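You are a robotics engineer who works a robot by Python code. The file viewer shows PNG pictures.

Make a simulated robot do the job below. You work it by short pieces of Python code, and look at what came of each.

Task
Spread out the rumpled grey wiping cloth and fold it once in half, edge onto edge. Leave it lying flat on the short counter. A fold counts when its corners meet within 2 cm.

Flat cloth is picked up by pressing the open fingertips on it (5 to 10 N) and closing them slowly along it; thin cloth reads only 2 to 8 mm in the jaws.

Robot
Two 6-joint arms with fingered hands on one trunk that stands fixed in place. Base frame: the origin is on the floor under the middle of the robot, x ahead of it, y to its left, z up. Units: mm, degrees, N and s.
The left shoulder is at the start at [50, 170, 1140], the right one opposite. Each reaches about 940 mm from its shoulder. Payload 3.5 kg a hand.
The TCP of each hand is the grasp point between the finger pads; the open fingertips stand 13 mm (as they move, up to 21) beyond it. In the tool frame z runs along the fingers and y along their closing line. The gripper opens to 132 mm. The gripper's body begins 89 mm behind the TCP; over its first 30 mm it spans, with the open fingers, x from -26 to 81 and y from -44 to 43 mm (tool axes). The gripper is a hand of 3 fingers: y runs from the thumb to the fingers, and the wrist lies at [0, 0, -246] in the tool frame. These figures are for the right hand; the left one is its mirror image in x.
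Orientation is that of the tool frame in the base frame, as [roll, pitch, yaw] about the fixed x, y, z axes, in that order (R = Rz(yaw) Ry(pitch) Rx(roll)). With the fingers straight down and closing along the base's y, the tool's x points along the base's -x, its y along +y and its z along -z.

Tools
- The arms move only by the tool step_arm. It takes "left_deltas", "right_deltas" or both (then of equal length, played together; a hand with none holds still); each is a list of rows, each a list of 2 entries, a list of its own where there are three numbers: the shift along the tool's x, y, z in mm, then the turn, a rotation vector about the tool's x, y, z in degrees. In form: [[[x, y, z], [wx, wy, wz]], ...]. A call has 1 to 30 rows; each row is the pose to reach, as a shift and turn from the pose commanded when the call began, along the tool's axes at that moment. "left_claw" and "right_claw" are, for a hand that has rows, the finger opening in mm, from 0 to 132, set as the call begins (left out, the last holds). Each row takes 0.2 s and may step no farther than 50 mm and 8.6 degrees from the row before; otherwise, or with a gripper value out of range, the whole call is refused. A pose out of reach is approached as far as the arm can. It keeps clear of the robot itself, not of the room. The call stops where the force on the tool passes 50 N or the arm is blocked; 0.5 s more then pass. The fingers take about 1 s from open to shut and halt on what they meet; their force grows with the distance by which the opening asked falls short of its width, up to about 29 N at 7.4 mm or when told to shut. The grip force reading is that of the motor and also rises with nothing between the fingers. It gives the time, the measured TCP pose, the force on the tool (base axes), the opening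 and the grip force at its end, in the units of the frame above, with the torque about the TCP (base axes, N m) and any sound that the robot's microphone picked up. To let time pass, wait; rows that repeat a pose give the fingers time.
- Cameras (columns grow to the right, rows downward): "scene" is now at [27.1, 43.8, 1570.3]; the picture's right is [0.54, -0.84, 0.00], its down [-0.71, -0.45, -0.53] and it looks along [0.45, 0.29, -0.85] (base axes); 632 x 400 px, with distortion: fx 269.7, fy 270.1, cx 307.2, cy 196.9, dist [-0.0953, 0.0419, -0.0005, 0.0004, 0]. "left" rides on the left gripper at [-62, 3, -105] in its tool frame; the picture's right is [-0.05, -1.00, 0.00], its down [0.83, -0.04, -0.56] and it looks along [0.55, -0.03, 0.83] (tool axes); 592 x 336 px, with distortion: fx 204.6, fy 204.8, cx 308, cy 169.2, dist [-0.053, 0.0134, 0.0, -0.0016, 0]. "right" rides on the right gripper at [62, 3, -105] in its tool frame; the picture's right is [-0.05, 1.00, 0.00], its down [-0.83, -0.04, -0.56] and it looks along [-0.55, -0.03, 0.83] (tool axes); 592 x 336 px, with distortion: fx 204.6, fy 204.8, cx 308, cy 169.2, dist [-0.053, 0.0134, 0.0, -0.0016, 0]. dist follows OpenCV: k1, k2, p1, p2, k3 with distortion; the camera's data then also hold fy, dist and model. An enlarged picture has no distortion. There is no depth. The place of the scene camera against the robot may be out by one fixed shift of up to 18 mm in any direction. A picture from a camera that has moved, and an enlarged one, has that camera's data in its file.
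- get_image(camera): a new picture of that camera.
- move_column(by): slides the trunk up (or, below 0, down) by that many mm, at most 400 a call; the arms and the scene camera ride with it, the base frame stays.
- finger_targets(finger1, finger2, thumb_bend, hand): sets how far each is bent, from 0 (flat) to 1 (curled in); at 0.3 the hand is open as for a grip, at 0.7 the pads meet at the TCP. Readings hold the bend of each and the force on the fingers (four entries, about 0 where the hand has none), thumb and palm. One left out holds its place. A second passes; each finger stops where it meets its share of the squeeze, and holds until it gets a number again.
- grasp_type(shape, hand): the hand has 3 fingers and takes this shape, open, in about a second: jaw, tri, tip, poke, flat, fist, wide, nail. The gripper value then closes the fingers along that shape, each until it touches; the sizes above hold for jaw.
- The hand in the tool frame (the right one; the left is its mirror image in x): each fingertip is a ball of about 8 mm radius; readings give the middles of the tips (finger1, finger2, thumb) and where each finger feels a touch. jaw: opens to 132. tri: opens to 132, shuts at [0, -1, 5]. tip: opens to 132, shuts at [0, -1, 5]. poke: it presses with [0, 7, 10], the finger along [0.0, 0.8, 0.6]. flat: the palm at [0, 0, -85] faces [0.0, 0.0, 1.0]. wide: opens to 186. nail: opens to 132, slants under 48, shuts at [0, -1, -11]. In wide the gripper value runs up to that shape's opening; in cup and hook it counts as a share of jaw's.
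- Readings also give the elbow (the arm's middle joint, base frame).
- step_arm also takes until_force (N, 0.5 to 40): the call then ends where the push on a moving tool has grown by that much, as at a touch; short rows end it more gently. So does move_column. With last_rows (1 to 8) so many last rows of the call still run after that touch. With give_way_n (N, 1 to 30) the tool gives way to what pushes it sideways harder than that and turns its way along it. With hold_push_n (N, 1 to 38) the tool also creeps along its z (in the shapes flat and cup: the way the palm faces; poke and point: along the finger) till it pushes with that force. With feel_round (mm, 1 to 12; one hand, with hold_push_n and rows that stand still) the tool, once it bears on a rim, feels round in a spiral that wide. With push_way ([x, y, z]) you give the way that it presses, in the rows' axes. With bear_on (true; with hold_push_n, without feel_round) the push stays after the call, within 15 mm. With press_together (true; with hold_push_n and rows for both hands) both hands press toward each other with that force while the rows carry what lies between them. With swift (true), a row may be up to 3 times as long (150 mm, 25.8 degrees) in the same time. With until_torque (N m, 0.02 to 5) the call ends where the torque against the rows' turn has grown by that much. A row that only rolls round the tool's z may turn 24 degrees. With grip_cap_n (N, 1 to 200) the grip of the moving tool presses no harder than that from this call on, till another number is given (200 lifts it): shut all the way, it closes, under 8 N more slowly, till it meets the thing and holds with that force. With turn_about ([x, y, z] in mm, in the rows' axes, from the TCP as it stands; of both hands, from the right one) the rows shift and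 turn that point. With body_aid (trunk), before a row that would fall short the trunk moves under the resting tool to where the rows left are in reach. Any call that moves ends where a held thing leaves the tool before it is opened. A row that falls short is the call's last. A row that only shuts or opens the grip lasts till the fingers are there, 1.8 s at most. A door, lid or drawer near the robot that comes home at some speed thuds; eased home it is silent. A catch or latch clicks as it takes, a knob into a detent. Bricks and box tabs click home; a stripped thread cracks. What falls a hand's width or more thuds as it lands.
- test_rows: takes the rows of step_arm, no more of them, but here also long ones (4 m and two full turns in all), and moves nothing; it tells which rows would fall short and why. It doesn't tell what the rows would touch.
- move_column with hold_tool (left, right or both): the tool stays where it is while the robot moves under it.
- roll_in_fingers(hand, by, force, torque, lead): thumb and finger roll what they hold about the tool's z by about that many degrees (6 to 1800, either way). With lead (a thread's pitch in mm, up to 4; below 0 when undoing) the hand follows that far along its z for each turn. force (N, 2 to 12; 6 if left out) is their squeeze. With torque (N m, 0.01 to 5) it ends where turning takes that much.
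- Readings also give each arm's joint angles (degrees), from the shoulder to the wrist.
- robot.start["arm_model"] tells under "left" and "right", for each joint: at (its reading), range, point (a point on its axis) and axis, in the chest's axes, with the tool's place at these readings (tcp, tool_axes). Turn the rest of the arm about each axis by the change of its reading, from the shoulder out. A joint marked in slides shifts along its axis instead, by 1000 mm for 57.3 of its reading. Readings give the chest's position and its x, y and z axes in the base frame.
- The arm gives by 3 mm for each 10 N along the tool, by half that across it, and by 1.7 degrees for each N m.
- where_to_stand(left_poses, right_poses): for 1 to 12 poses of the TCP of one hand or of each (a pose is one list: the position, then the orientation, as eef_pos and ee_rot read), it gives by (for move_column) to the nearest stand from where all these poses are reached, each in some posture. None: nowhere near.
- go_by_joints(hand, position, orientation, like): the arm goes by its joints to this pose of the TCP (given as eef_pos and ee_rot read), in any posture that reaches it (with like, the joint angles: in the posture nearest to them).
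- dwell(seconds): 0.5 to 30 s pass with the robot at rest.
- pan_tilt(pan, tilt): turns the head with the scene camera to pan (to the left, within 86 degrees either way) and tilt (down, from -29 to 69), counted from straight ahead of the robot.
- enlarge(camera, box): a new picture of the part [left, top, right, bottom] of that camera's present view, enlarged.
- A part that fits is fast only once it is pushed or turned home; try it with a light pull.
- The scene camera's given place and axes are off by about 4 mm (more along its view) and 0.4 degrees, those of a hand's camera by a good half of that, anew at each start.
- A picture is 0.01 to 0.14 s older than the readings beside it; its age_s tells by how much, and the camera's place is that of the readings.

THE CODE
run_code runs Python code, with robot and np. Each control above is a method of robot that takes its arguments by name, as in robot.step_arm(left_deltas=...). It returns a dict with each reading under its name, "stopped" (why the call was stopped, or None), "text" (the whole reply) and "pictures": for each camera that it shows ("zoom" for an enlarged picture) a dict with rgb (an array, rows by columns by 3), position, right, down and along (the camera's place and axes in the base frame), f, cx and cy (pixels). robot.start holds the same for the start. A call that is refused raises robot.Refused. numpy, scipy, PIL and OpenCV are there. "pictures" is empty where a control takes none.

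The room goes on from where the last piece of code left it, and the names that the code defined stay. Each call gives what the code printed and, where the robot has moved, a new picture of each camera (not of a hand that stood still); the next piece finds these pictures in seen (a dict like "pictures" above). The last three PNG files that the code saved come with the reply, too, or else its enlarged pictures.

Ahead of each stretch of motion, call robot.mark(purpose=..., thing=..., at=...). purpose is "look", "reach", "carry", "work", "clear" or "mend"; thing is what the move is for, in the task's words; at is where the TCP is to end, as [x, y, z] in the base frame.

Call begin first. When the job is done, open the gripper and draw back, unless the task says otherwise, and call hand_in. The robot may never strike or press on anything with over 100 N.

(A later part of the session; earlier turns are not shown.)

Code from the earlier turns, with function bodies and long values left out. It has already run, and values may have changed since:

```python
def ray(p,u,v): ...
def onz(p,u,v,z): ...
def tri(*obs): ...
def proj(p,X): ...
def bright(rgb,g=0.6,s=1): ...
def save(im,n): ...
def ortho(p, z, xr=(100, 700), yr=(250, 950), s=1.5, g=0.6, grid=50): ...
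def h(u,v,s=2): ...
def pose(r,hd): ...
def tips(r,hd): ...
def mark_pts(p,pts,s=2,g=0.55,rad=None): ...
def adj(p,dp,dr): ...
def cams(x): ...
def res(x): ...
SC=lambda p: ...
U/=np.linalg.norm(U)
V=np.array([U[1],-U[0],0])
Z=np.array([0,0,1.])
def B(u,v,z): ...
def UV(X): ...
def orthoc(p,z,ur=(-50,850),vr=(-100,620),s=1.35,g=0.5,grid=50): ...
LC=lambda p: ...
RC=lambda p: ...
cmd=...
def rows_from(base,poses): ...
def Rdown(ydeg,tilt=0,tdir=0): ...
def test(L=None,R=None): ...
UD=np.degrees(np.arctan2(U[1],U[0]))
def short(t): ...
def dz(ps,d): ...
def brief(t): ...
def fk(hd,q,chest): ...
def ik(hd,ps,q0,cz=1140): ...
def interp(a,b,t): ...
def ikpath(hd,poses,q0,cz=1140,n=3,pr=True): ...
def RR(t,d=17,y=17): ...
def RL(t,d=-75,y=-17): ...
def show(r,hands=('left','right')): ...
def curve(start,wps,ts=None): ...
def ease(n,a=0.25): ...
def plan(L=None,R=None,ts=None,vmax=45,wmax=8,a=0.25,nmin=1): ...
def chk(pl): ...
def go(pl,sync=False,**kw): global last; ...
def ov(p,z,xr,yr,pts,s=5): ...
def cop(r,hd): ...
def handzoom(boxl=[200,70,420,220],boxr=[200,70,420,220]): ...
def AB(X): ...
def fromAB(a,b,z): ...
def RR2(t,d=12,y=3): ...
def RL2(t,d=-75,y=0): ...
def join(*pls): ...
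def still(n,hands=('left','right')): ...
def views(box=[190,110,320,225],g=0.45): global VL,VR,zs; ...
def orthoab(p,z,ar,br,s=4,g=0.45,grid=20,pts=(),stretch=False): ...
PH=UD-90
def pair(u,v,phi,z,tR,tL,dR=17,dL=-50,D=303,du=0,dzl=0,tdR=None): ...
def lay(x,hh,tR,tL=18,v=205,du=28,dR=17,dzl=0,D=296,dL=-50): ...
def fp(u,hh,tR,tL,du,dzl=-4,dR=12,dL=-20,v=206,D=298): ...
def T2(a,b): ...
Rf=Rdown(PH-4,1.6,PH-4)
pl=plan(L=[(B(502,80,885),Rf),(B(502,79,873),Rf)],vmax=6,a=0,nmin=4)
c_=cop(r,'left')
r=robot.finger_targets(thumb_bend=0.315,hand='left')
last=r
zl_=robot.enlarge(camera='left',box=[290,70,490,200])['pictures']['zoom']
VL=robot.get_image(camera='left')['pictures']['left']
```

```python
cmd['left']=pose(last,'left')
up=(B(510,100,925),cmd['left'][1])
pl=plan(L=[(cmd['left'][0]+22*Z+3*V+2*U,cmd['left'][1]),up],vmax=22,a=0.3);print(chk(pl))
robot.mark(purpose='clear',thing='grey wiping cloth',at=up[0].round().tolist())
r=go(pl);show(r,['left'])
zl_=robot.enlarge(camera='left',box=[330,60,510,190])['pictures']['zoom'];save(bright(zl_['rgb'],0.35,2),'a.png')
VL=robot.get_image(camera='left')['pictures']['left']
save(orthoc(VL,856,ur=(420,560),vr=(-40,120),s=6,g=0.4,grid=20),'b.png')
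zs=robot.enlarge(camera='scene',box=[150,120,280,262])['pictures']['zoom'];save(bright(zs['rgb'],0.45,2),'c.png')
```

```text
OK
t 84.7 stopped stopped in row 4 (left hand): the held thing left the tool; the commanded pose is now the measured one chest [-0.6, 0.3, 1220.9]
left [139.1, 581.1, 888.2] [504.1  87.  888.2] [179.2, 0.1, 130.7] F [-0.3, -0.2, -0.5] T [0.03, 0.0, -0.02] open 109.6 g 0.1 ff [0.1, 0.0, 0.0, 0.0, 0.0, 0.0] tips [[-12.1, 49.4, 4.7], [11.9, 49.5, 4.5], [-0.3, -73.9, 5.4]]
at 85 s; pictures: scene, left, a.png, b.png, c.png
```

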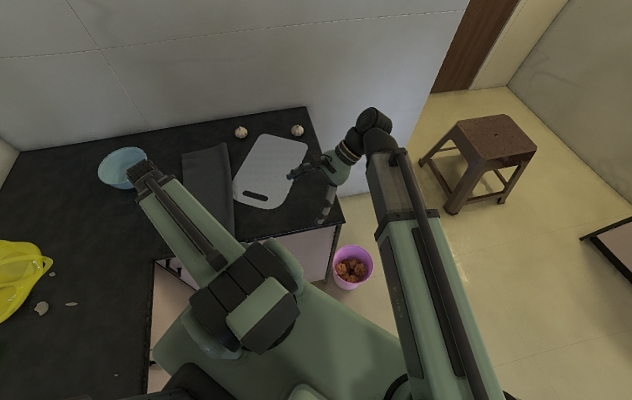

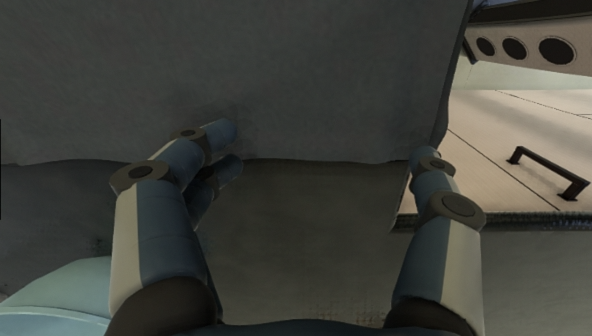

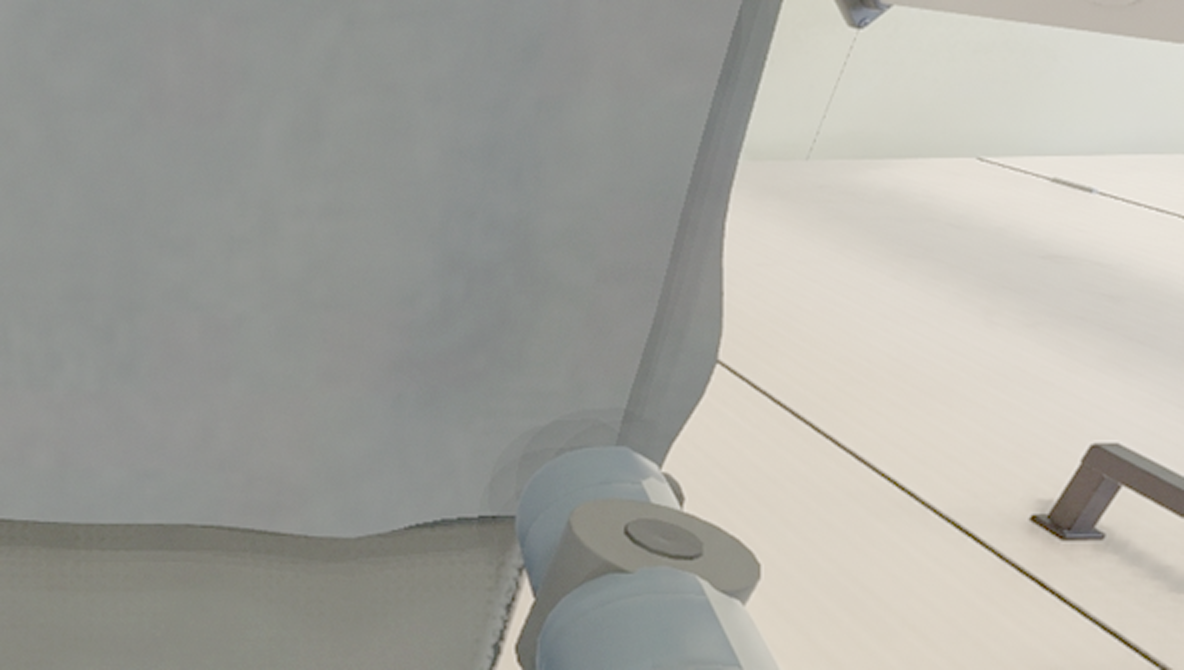

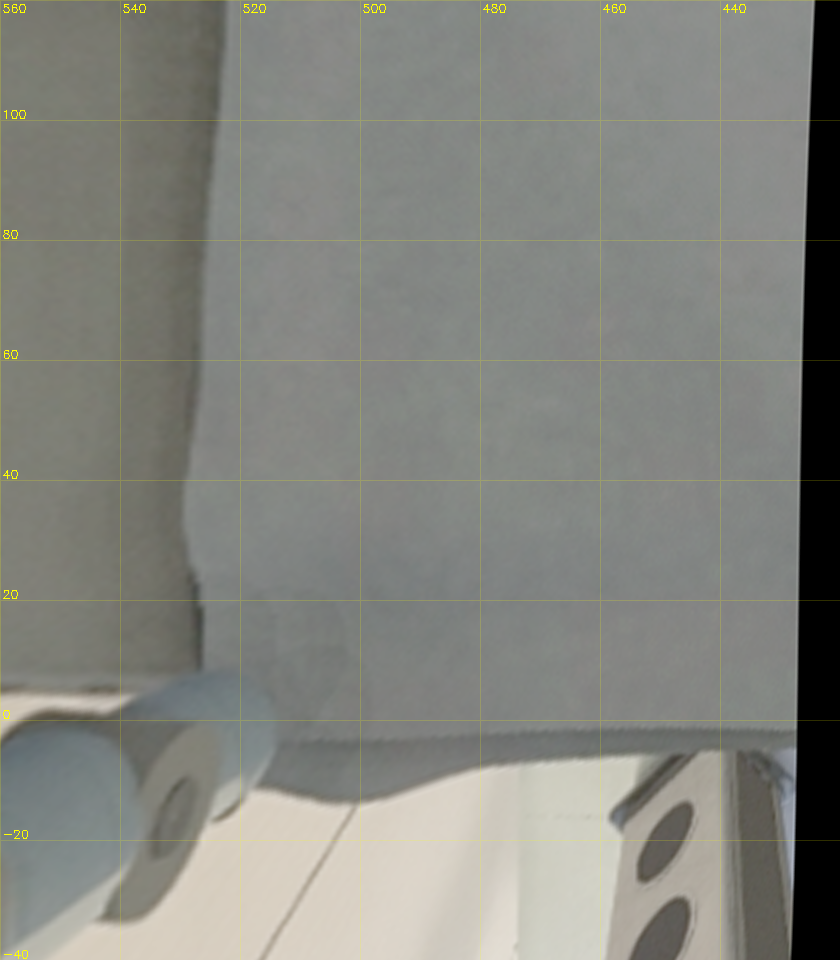

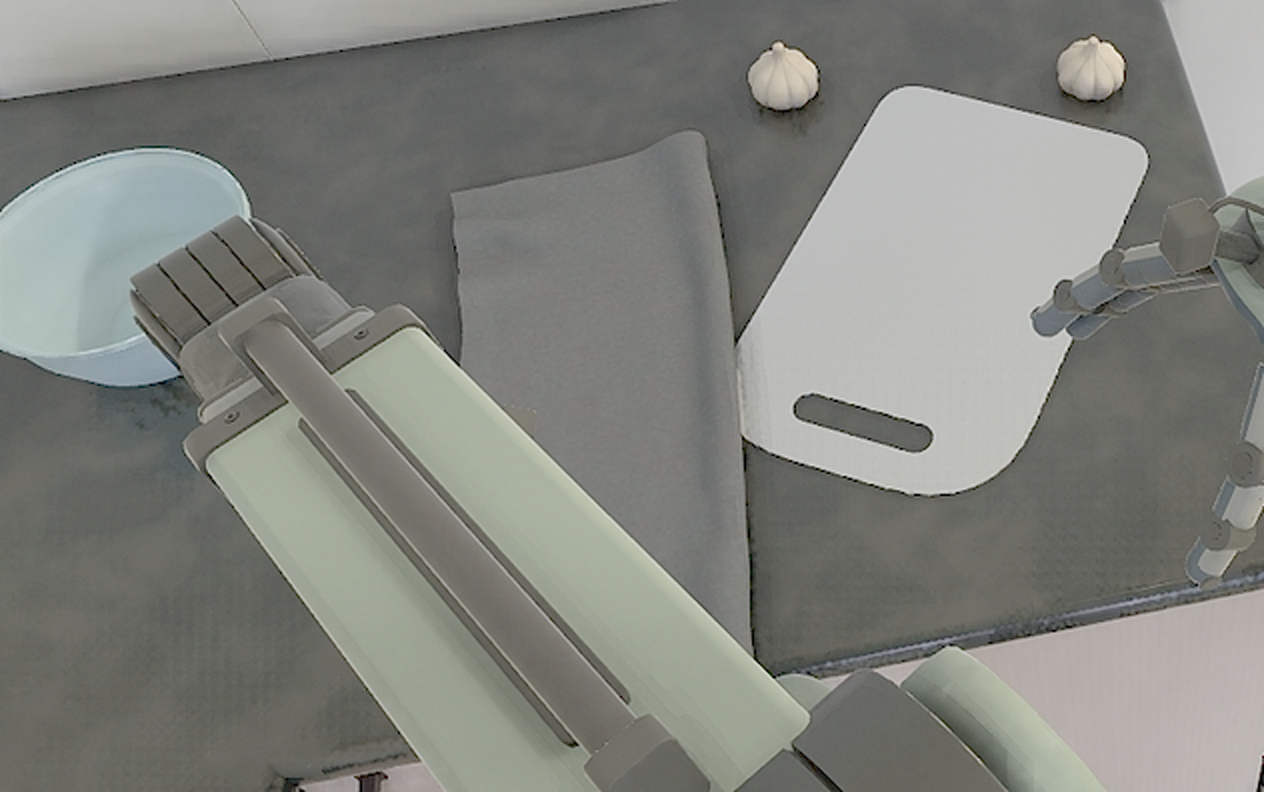

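```python
cmd['left']=pose(last,'left')
Rb=Rdown(UD,0.6,UD)
pl=plan(L=[(B(505,130,920),Rdown(PH+5)),(B(470,290,925),Rdown(PH+55)),(B(447,378,890),Rb)],ts=[0,0.22,0.65,1],vmax=40,a=0.22);print(len(pl['left']),chk(pl))
if chk(pl)=='OK':
    robot.mark(purpose='mend',thing='grey wiping cloth',at=B(447,378,869).round().tolist())
    r=go(pl,left_claw=90);show(r,['left'])
    zq=robot.enlarge(camera='scene',box=[160,222,210,262])['pictures']['zoom'];save(bright(zq['rgb'],0.4,2),'a.png')
    VL=robot.get_image(camera='left')['pictures']['left'];save(bright(VL['rgb'],0.4,2),'b.png')
    zs=robot.enlarge(camera='scene',box=[150,120,280,262])['pictures']['zoom'];save(bright(zs['rgb'],0.45,2),'c.png')
```

```text
21 OK
t 89.3 stopped None chest [-0.3, 0.5, 1220.9]
left [382.1, 749.1, 890.9] [448.2 377.1 890.9] [179.3, -0.2, -134.4] F [-0.1, 0.2, -0.2] T [0.0, 0.02, 0.0] open 87.3 g 0.0 ff [0.0, 0.0, 0.0, 0.1, 0.0, 0.0] tips [[-11.9, 53.5, 5.8], [12.0, 53.1, 5.9], [-0.2, -53.6, 4.2]]
at 89 s; pictures: scene, left, a.png, b.png, c.png
```

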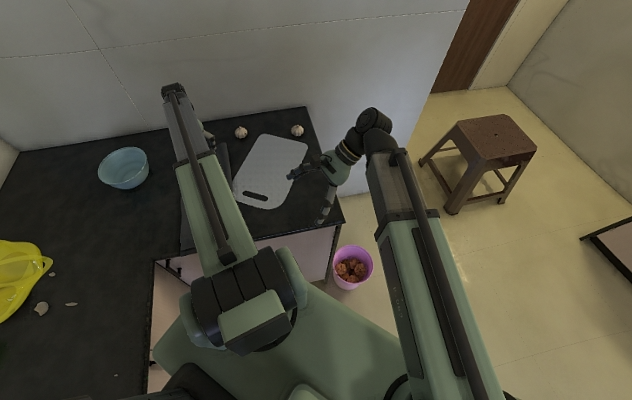

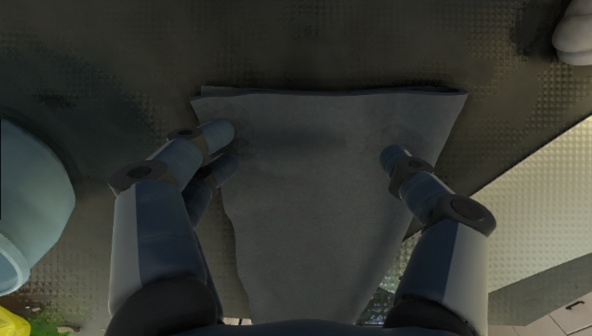

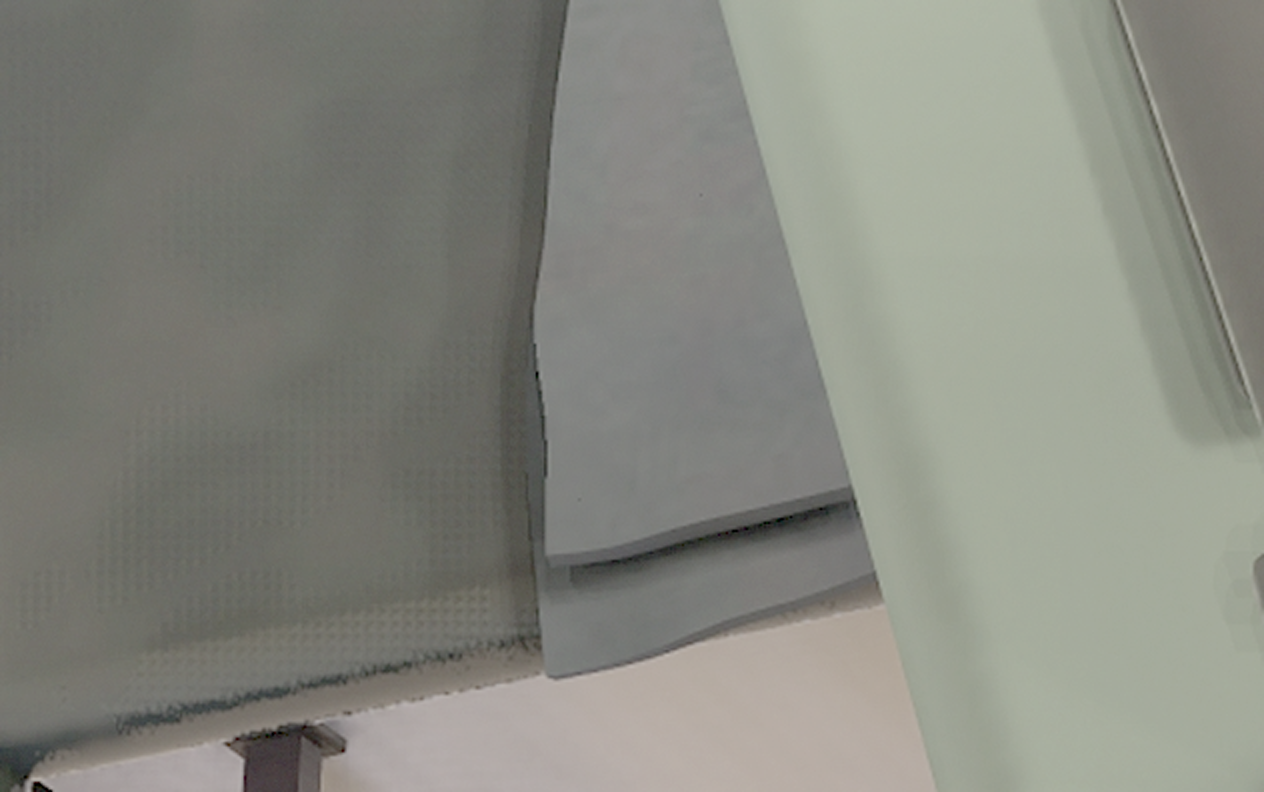

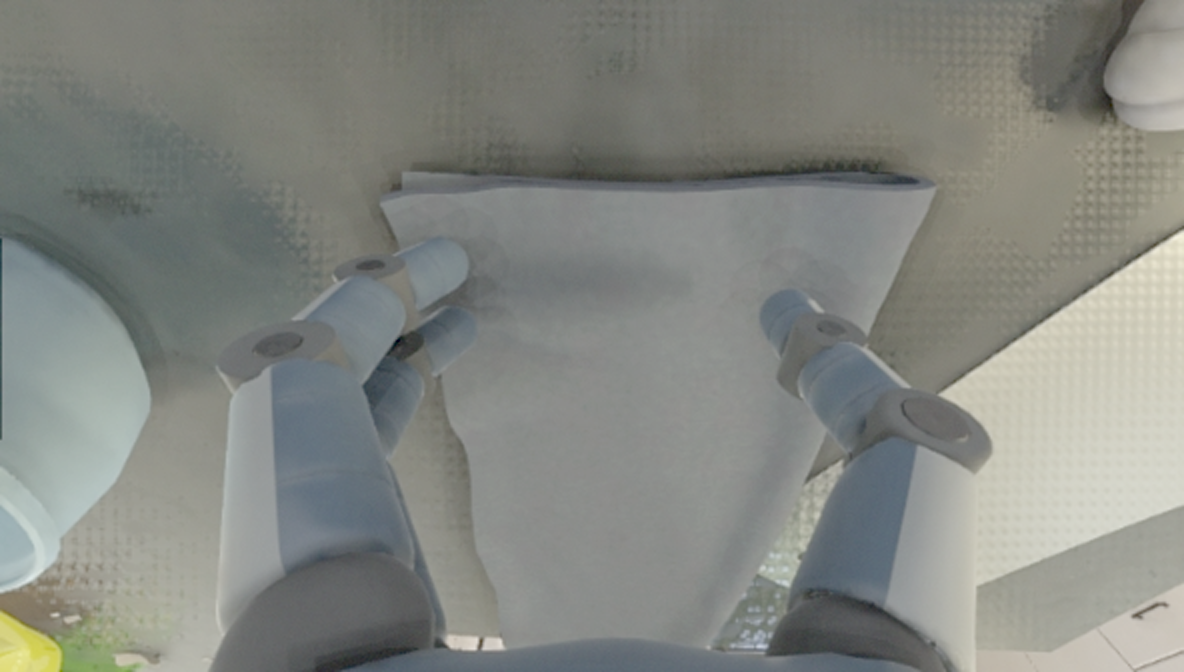

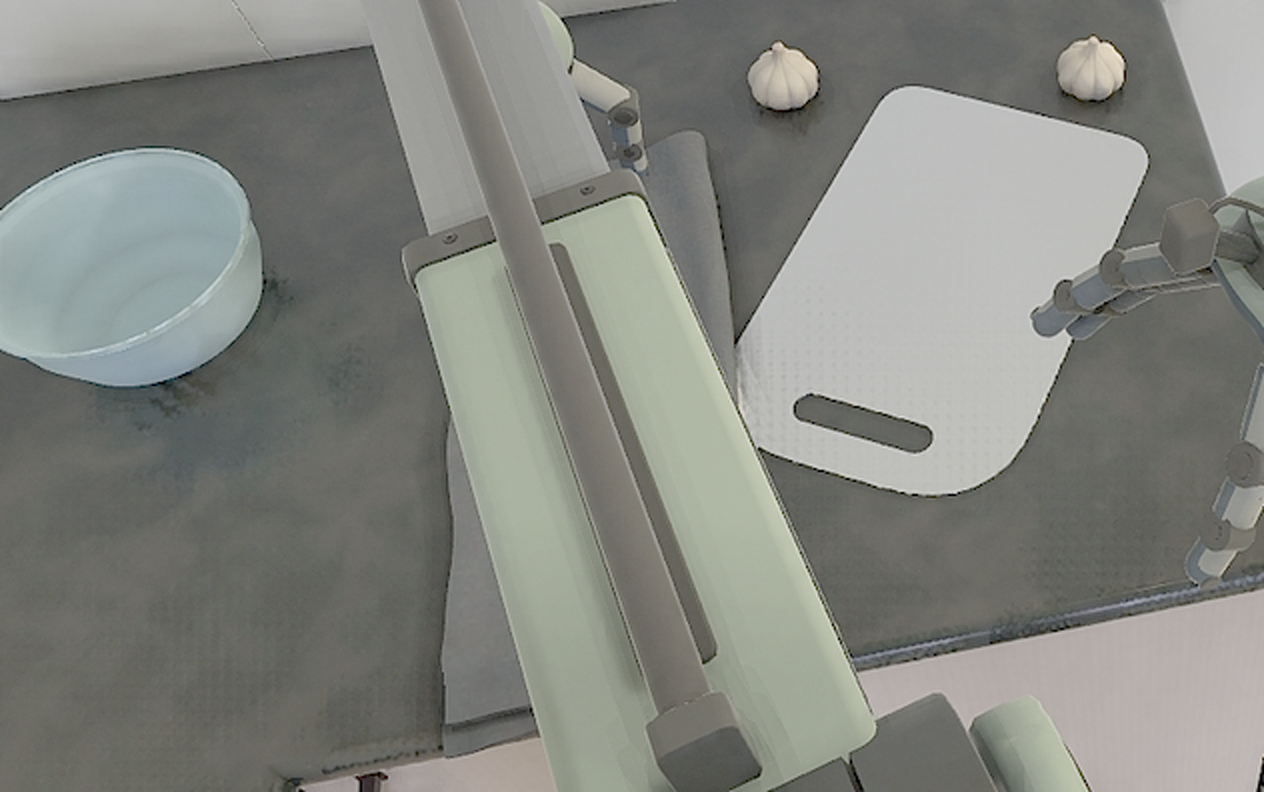

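```python
for z in(857,860):print('top front',z,UV(onz(SC(zq),*h(547,555),z)))
for z in(845,849,853):print('bottom front',z,UV(onz(SC(zq),*h(548,676),z)))
zl_=robot.enlarge(camera='left',box=[170,70,270,126])['pictures']['zoom'];save(bright(zl_['rgb'],0.35,2),'a.png')
print('top back',[UV(onz(VL,*h(381,203),z)) for z in(857,861)],'bottom back',UV(onz(VL,*h(403,175),853)),'fold end',UV(onz(VL,*h(935,186),860)))
zl2_=robot.enlarge(camera='left',box=[370,60,490,128])['pictures']['zoom'];save(bright(zl2_['rgb'],0.35,2),'b.png')
```

```text
top front 857 [5.262e+02 1.000e-01 8.570e+02]
top front 860 [524.9  -1.3 860. ]
bottom front 845 [530.4 -15.2 845. ]
bottom front 849 [528.8 -17.  849. ]
bottom front 853 [527.1 -18.9 853. ]
top back [array([528.3, 398.1, 857. ]), array([526. , 399.3, 861. ])] bottom back [520.6 406.7 853. ] fold end [345.6 415.2 860. ]
at 89 s; pictures: a.png, b.png
```

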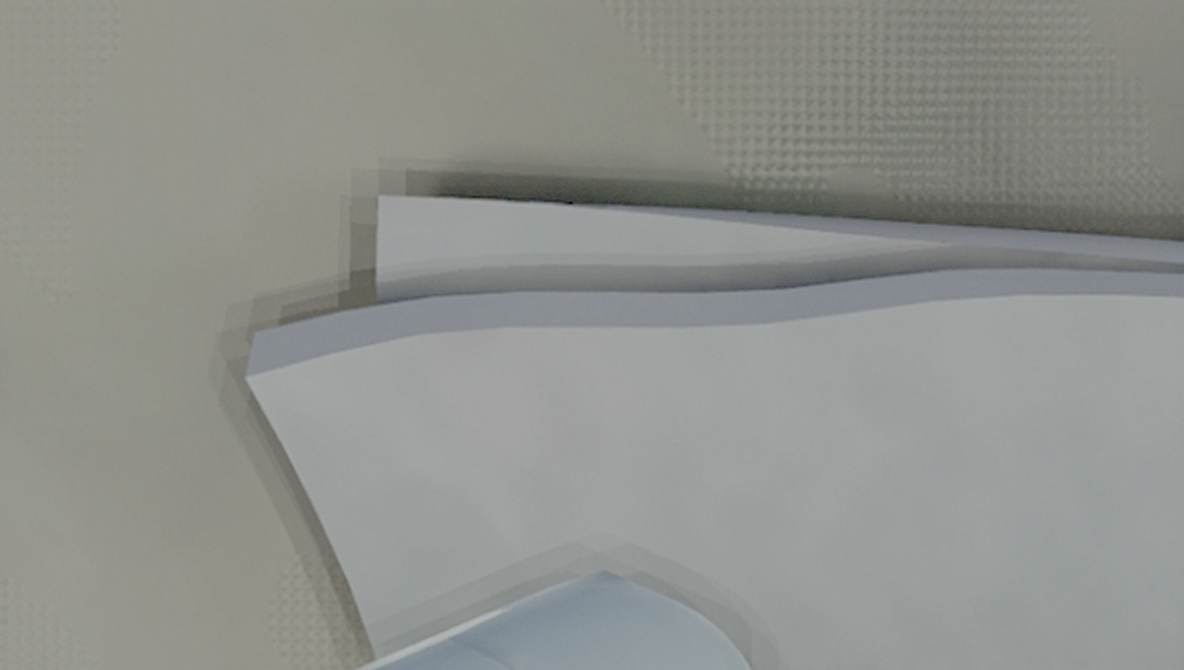

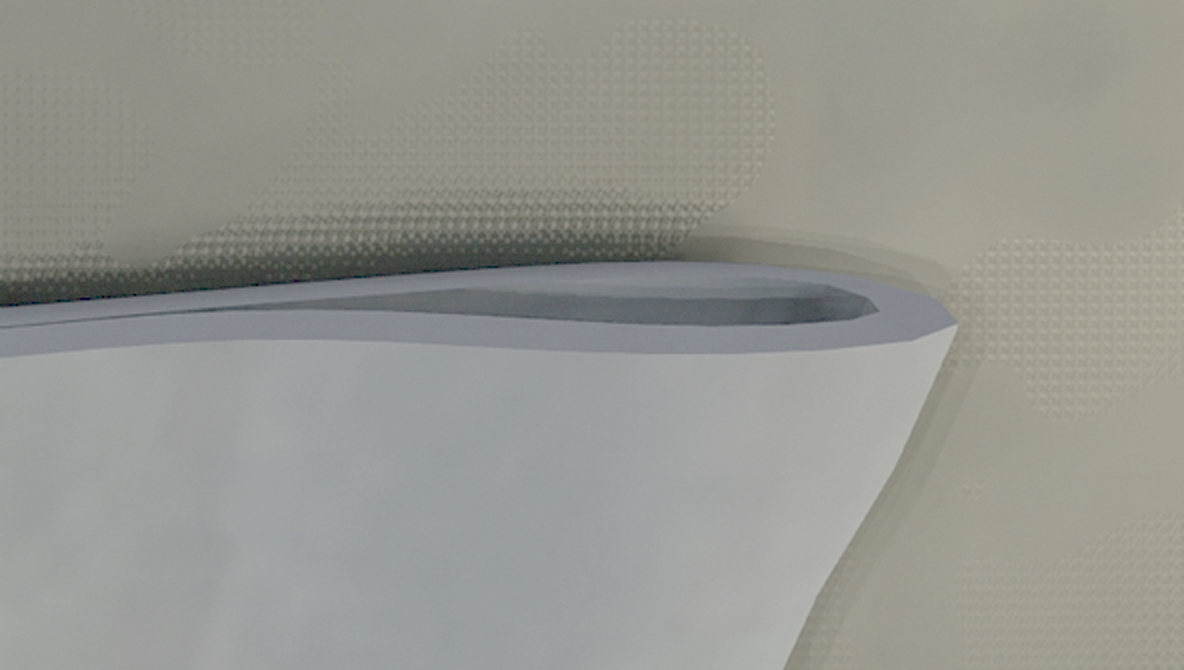

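```python
cmd['left']=pose(last,'left')
Rb=Rdown(UD,0.6,UD)
robot.mark(purpose='mend',thing='grey wiping cloth',at=B(463,407,868).round().tolist())
r=go(plan(L=[(B(457,376,873),Rb)],vmax=9,a=0));show(r,['left'])
r=go(still(7,['left']),sync=True,hold_push_n=8);show(r,['left']);c_=cop(r,'left');print(c_,UV(tips(r,'left')))
if r['left_wrist_force'][2]>5 and abs(c_[1])<35:
    pl=plan(L=[(cmd['left'][0]+31*V+6*U-1.0*Z,cmd['left'][1])],vmax=5,a=0.25)
    r=go(pl,sync=True,hold_push_n=8);show(r,['left']);print(cop(r,'left'))
zq=robot.enlarge(camera='scene',box=[160,217,210,257])['pictures']['zoom'];save(bright(zq['rgb'],0.4,2),'a.png')
VL=robot.get_image(camera='left')['pictures']['left'];save(bright(VL['rgb'],0.4,2),'b.png')
zs=robot.enlarge(camera='scene',box=[150,120,280,262])['pictures']['zoom'];save(bright(zs['rgb'],0.45,2),'c.png')
```

```text
t 90.4 stopped None chest [-0.3, 0.5, 1220.9]
left [376.1, 754.4, 873.7] [456.2 376.6 873.7] [179.5, 0.3, -134.4] F [0.3, -0.3, 0.0] T [-0.01, 0.03, 0.0] open 87.3 g 0.1 ff [0.0, 0.1, 0.0, 0.0, 0.0, 0.0] tips [[-11.9, 53.5, 5.8], [12.0, 53.1, 5.9], [-0.2, -53.6, 4.2]]
t 92.0 stopped None chest [-0.5, -0.3, 1221.0]
left [377.0, 753.9, 868.6] [455.2 376.9 868.6] [179.4, 0.5, -134.4] F [0.2, 0.1, 8.0] T [0.03, -0.01, -0.01] open 89.6 g 0.0 ff [0.1, 0.1, 0.0, 0.0, 0.0, 0.0] tips [[-11.9, 53.1, 5.2], [12.7, 52.9, 5.5], [-0.2, -53.6, 4.2]]
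[-4.  2.  0.] [[508.3 388.8 864.1]
 [508.1 364.2 863.5]
 [401.6 377.2 863.8]]
t 93.6 stopped None chest [-0.7, -0.3, 1220.9]
left [387.8, 772.4, 869.7] [460.4 397.7 869.7] [179.4, 0.3, -134.4] F [-0.9, -2.0, 7.5] T [0.01, 0.03, 0.02] open 89.9 g 0.1 ff [0.1, 0.0, 0.1, 0.1, 0.0, 0.1] tips [[-11.9, 53.1, 5.2], [12.7, 52.9, 5.5], [-0.2, -53.6, 4.2]]
[2. 4. 0.]
at 94 s; pictures: scene, left, a.png, b.png, c.png
```

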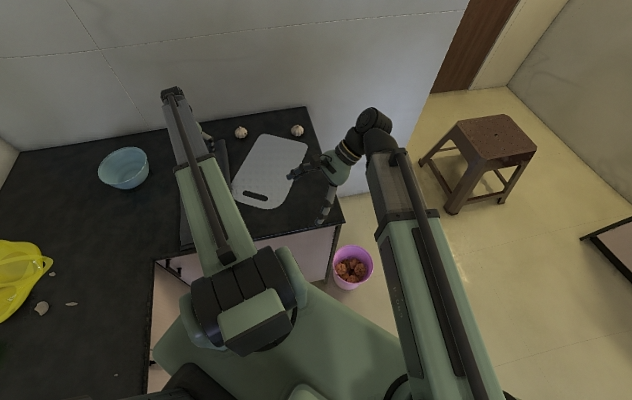

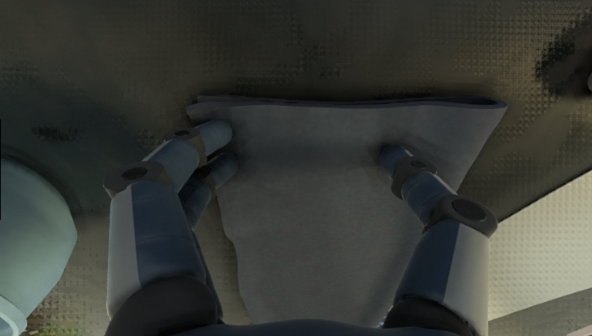

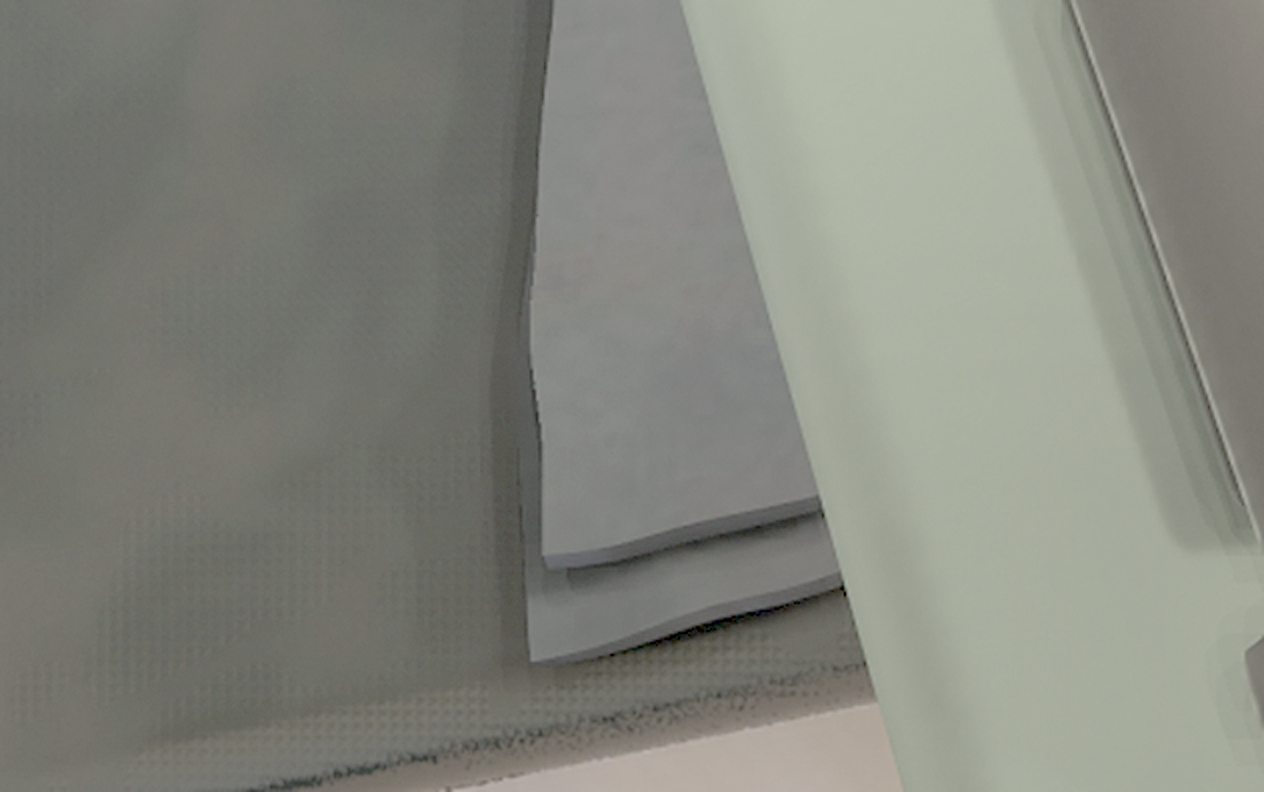

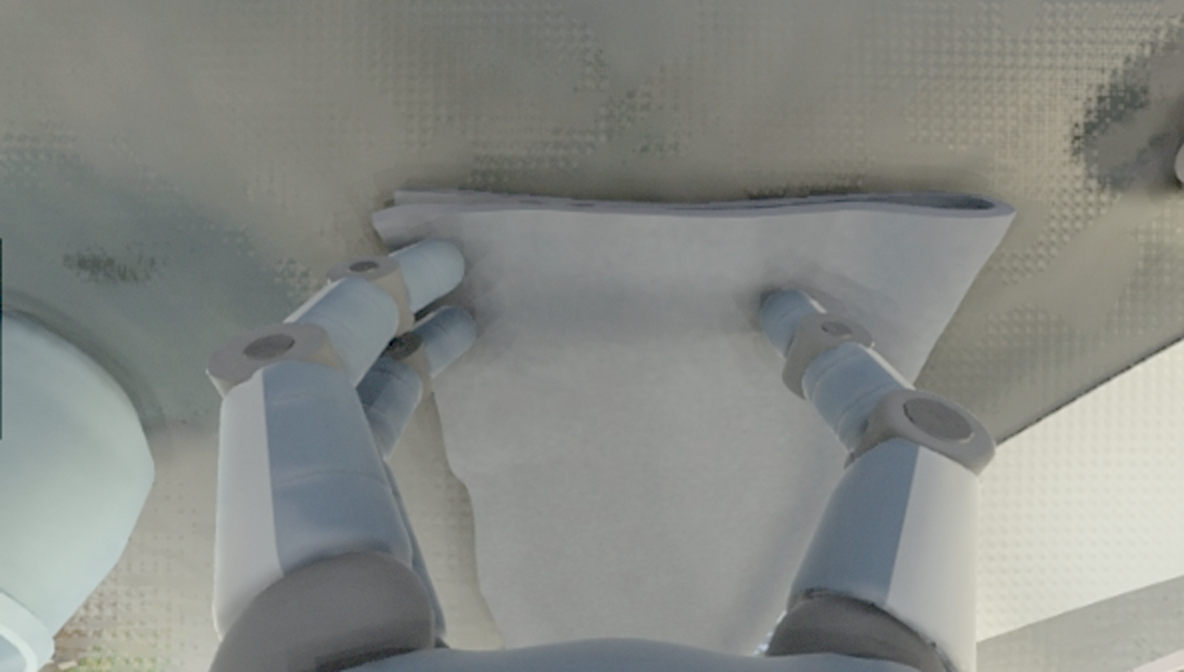

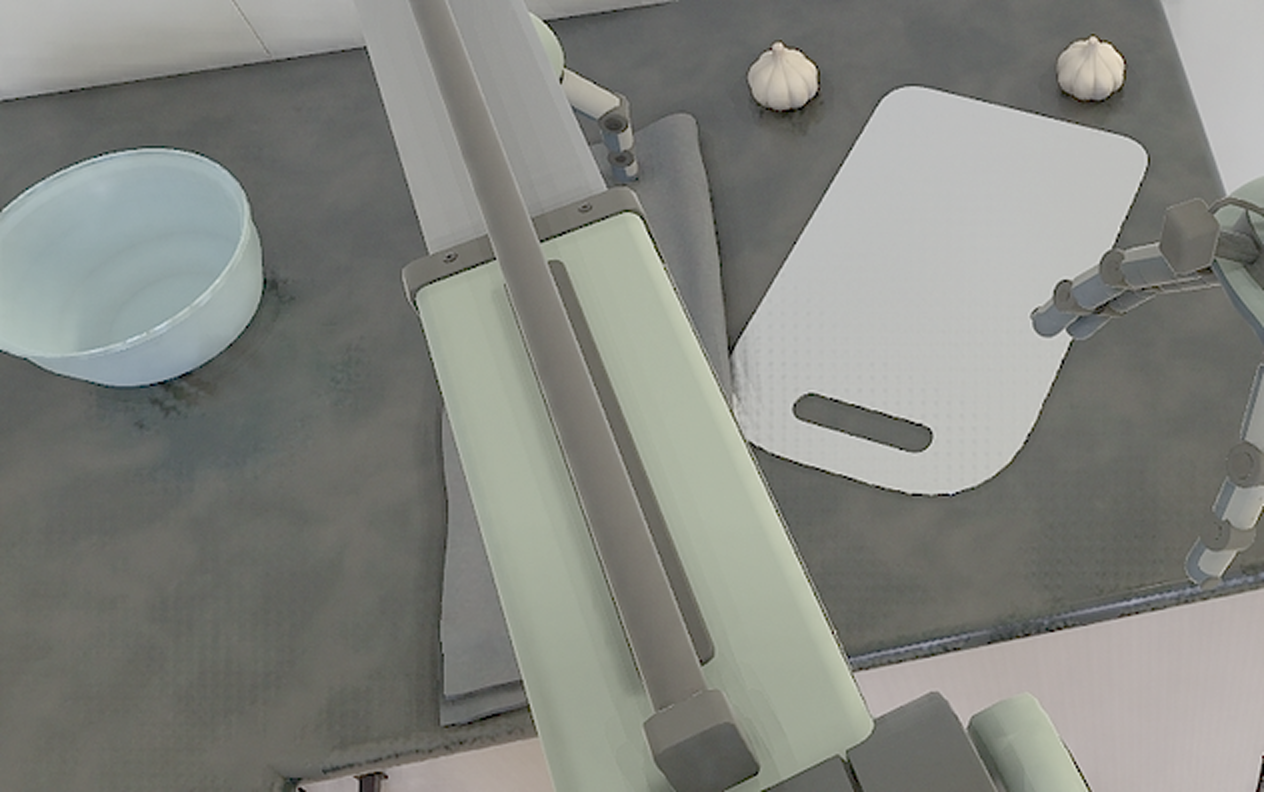

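```python
print(last['text'][:300]);print(robot.get_image(camera='right')['text'][:200])
for z in(857,860):print('top front',z,UV(onz(SC(zq),*h(544,555),z)))
for z in(851,853):print('bottom front',z,UV(onz(SC(zq),*h(529,660),z)))
print('top edge',[UV(onz(SC(zq),*h(*q),859)) for q in[(553,0),(538,200),(530,320),(541,440)]])
zl_=robot.enlarge(camera='left',box=[180,180,320,330])['pictures']['zoom'];save(bright(zl_['rgb'],0.35,2),'a.png')
cmd['right']=pose(last,'right')
for t,u in[(68,500),(72,506),(75,510)]:
    Rp=Rdown(PH+14,t,UD+14)
    print(t,u,brief(test(R=[(B(330,30,960),Rdown(PH+14,60,UD+14)),(B(u-30,42,910),Rp),(B(u,42,877),Rp),(B(u,17,877),Rp)])), UV(B(u,42,877)+Rp.apply([-12,8,5])),UV(B(u,42,877)-Rp.apply([0,0,246])))
```

```text
time: 93.6
left_eef_pos: [387.8, 772.4, 869.7]
left_ee_rot: [179.4, 0.3, -134.4]
left_wrist_force: [-0.9, -2.0, 7.5]
left_torque: [0.01, 0.03, 0.02]
left_opening: 89.9
left_grasp_force: 0.1
left_shape: jaw
left_bend: [0.43, 0.43, 0.43]
left_finger forces: [0.1, 0.0, 0.1, 0.1, 0.0, 0.1]
left_fingerti
taken
top front 857 [526.6  17.  857. ]
top front 860 [525.4  15.5 860. ]
bottom front 851 [531.    2.1 851. ]
bottom front 853 [530.2   1.1 853. ]
top edge [array([526.7, 120.1, 859. ]), array([528.3,  81.5, 859. ]), array([529. ,  59.2, 859. ]), array([526.8,  36.7, 859. ])]
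68 500 right row 3, 4 joint 3 at its end (1 is at the shoulder); short by 5.0 mm and 0.0 degrees [502.1  49.7 864. ] [278.7  97.2 969.2]
72 506 right row 3, 4 joint 3 at its end (1 is at the shoulder); short by 17.0 mm and 0.0 degrees [509.   49.5 864. ] [279.   98.6 953. ]
75 510 right row 3, 4 joint 3 at its end (1 is at the shoulder); short by 30.0 mm and 0.0 degrees [513.6  49.3 864.1] [279.4  99.5 940.7]
at 94 s; pictures: scene, a.png
```

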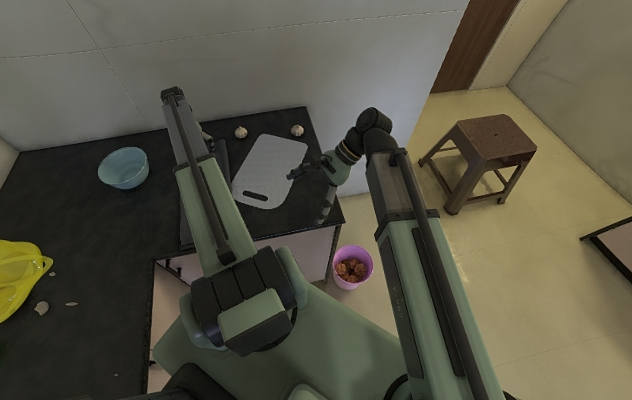

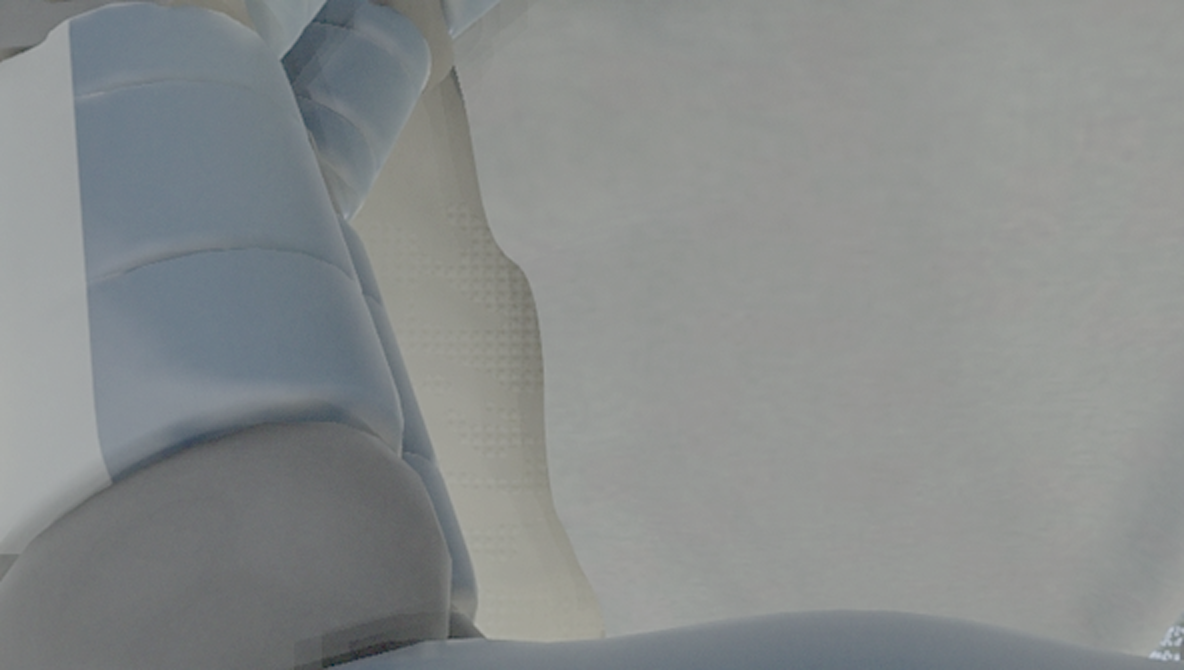

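```python
for t,u,d in[(68,497,11),(68,499,12),(70,500,10),(70,502,11),(72,502,9),(66,495,12)]:
    Rp=Rdown(PH+d,t,UD+d)
    print(t,u,d,brief(test(R=[(B(330,30,960),Rdown(PH+d,60,UD+d)),(B(u-30,44,910),Rp),(B(u,44,875),Rp),(B(u-3,18,875),Rp)])), UV(B(u,44,877)+Rp.apply([-12,8,5])))
```

```text
68 497 11 OK [498.7  51.8 864. ]
68 499 12 OK [500.8  51.8 864. ]
70 500 10 OK [502.   51.8 864. ]
70 502 11 OK [504.1  51.7 864. ]
72 502 9 OK [504.3  51.7 864. ]
66 495 12 OK [496.4  51.9 864. ]
at 94 s; pictures: scene
```

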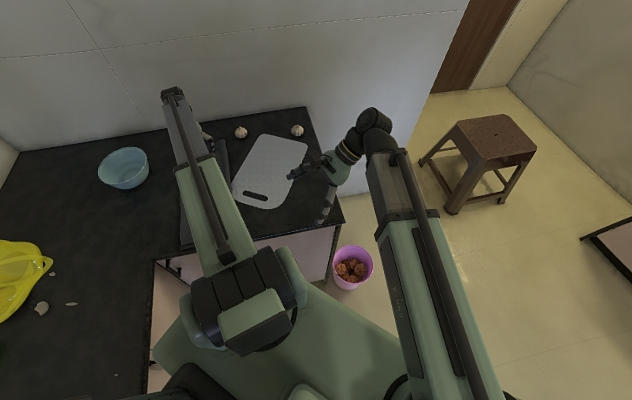

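```python
Rp=Rdown(PH+11,70,UD+11)
pl=plan(R=[(B(330,28,965),Rdown(PH+12,62,UD+12)),(B(470,40,908),Rp),(B(501,40,885),Rp)],ts=[0,0.52,0.87,1],vmax=40,a=0.3);print(len(pl['right']),chk(pl))
if chk(pl)=='OK':
    robot.mark(purpose='mend',thing='grey wiping cloth',at=B(501,40,879).round().tolist())
    r=go(pl,right_claw=6);show(r)
    pw=cmd['right'][1].inv().apply(-Z).tolist()
    r=go(still(8,['right']),sync=True,hold_push_n=3,push_way=pw);show(r);print(UV(tips(r,'right')))
    zr_=robot.enlarge(camera='right',box=[220,90,420,210])['pictures']['zoom'];save(bright(zr_['rgb'],0.35,2),'b.png')
    zq=robot.enlarge(camera='scene',box=[160,217,210,257])['pictures']['zoom'];save(bright(zq['rgb'],0.4,2),'a.png')
```

```text
15 OK
t 97.2 stopped None chest [-0.9, 0.1, 1220.9]
left [387.4, 771.9, 868.0] [460.4 397.  868. ] [179.5, 0.3, -134.4] F [-1.0, -1.5, 6.2] T [-0.06, 0.02, 0.0] open 88.4 g 0.0 ff [0.1, 0.0, 0.0, 0.1, 0.0, 0.0] tips [[-11.9, 53.1, 5.2], [12.7, 52.9, 5.5], [-0.2, -53.6, 4.2]]
right [108.5, 544.8, 886.2] [500.5  39.6 886.2] [-179.7, -70.0, 146.4] F [0.4, 0.4, 0.5] T [-0.01, 0.02, 0.01] open 5.7 g 0.1 ff [0.1, 0.0, 0.0, 0.0, 0.1, 0.1] tips [[12.5, 11.0, 5.3], [-11.8, 9.9, 5.4], [-0.7, -12.4, 4.1]]
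t 99.1 stopped None chest [-0.9, 0.0, 1220.9]
left [387.5, 771.8, 868.2] [460.2 397.  868.2] [179.5, 0.4, -134.4] F [-0.4, -2.6, 7.2] T [0.02, 0.05, 0.04] open 90.1 g 0.1 ff [0.0, 0.1, 0.1, 0.0, 0.0, 0.1] tips [[-11.9, 53.1, 5.2], [12.7, 52.9, 5.5], [-0.2, -53.6, 4.2]]
right [108.7, 544.4, 877.6] [500.1  39.5 877.6] [-179.7, -70.0, 146.4] F [-1.3, 0.1, 0.5] T [-0.01, 0.01, -0.01] open 5.7 g 0.1 ff [0.0, 0.0, 0.0, 0.1, 0.0, 0.0] tips [[12.5, 11.0, 5.3], [-11.9, 10.8, 4.5], [-0.7, -12.4, 4.1]]
[[511.3  48.5 887.5]
 [502.4  50.  864.9]
 [501.3  26.6 875.6]]
at 99 s; pictures: scene, right, b.png, a.png
```

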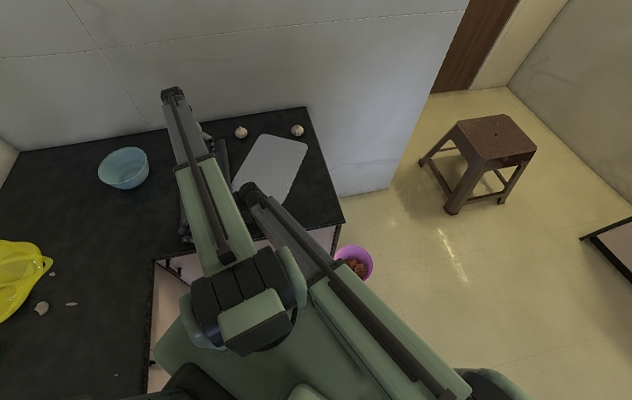

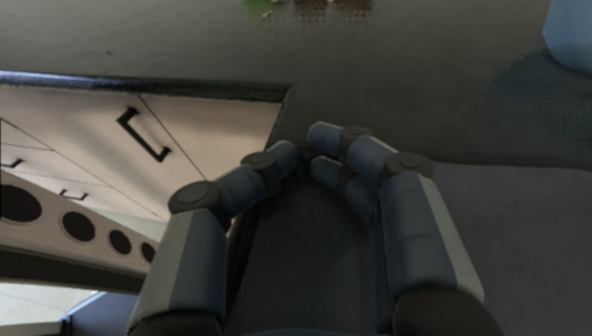

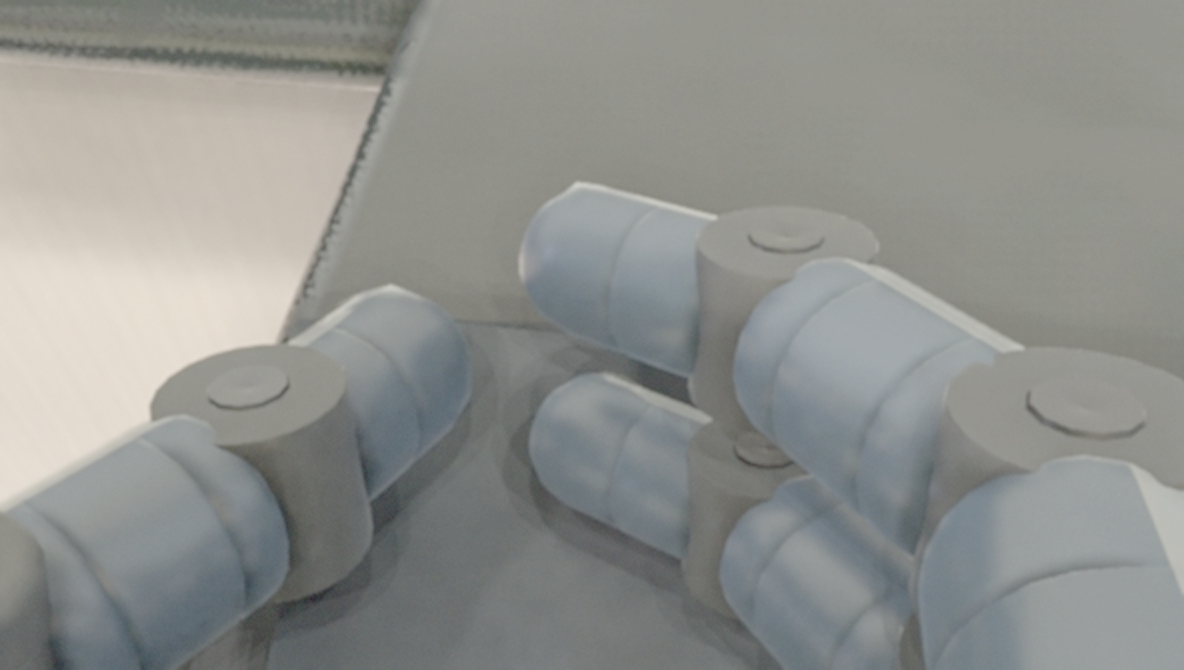

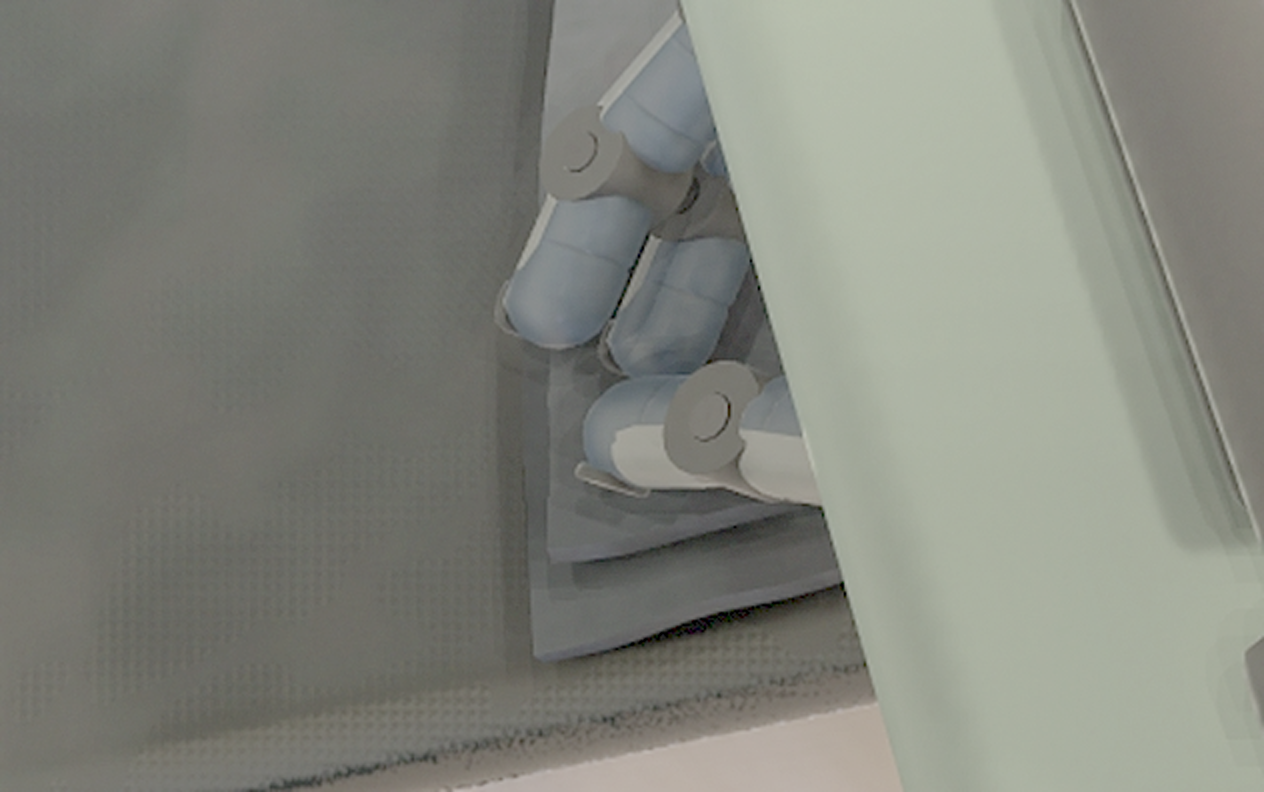

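```python
p0,R0r=cmd['right'];p0=p0-1.0*Z
rows=[(p0,R0r)]*4+[(p0-V*s-U*0.1*s,R0r) for s in(2,5,8,11,14,17,19,20,20)]
robot.mark(purpose='mend',thing='grey wiping cloth',at=rows[-1][0].round().tolist())
r=go({'right':rows},sync=True,hold_push_n=3,push_way=pw);show(r);print(UV(tips(r,'right')))
zq=robot.enlarge(camera='scene',box=[160,217,210,257])['pictures']['zoom'];save(bright(zq['rgb'],0.4,2),'a.png')
VL=robot.get_image(camera='left')['pictures']['left'];save(bright(VL['rgb'],0.4,2),'b.png')
```

```text
t 102.0 stopped None chest [-0.9, 0.0, 1220.9]
left [387.4, 771.9, 868.2] [460.4 397.  868.2] [179.5, 0.4, -134.4] F [-0.5, -2.3, 8.1] T [0.01, 0.01, 0.04] open 89.7 g 0.1 ff [0.0, 0.0, 0.1, 0.0, 0.0, 0.0] tips [[-11.9, 53.1, 5.2], [12.7, 52.9, 5.5], [-0.2, -53.6, 4.2]]
right [96.2, 529.7, 874.7] [498.8  20.2 874.7] [179.7, -70.0, 146.9] F [0.8, 2.3, 2.4] T [0.05, -0.02, 0.02] open 6.1 g 0.0 ff [0.0, 0.1, 0.0, 0.0, 0.1, 0.0] tips [[12.5, 11.0, 5.3], [-11.9, 10.0, 4.7], [-0.7, -12.4, 4.1]]
[[509.9  29.2 884.7]
 [501.   30.  861.9]
 [499.9   7.4 872.6]]
at 102 s; pictures: scene, right, a.png, b.png
```

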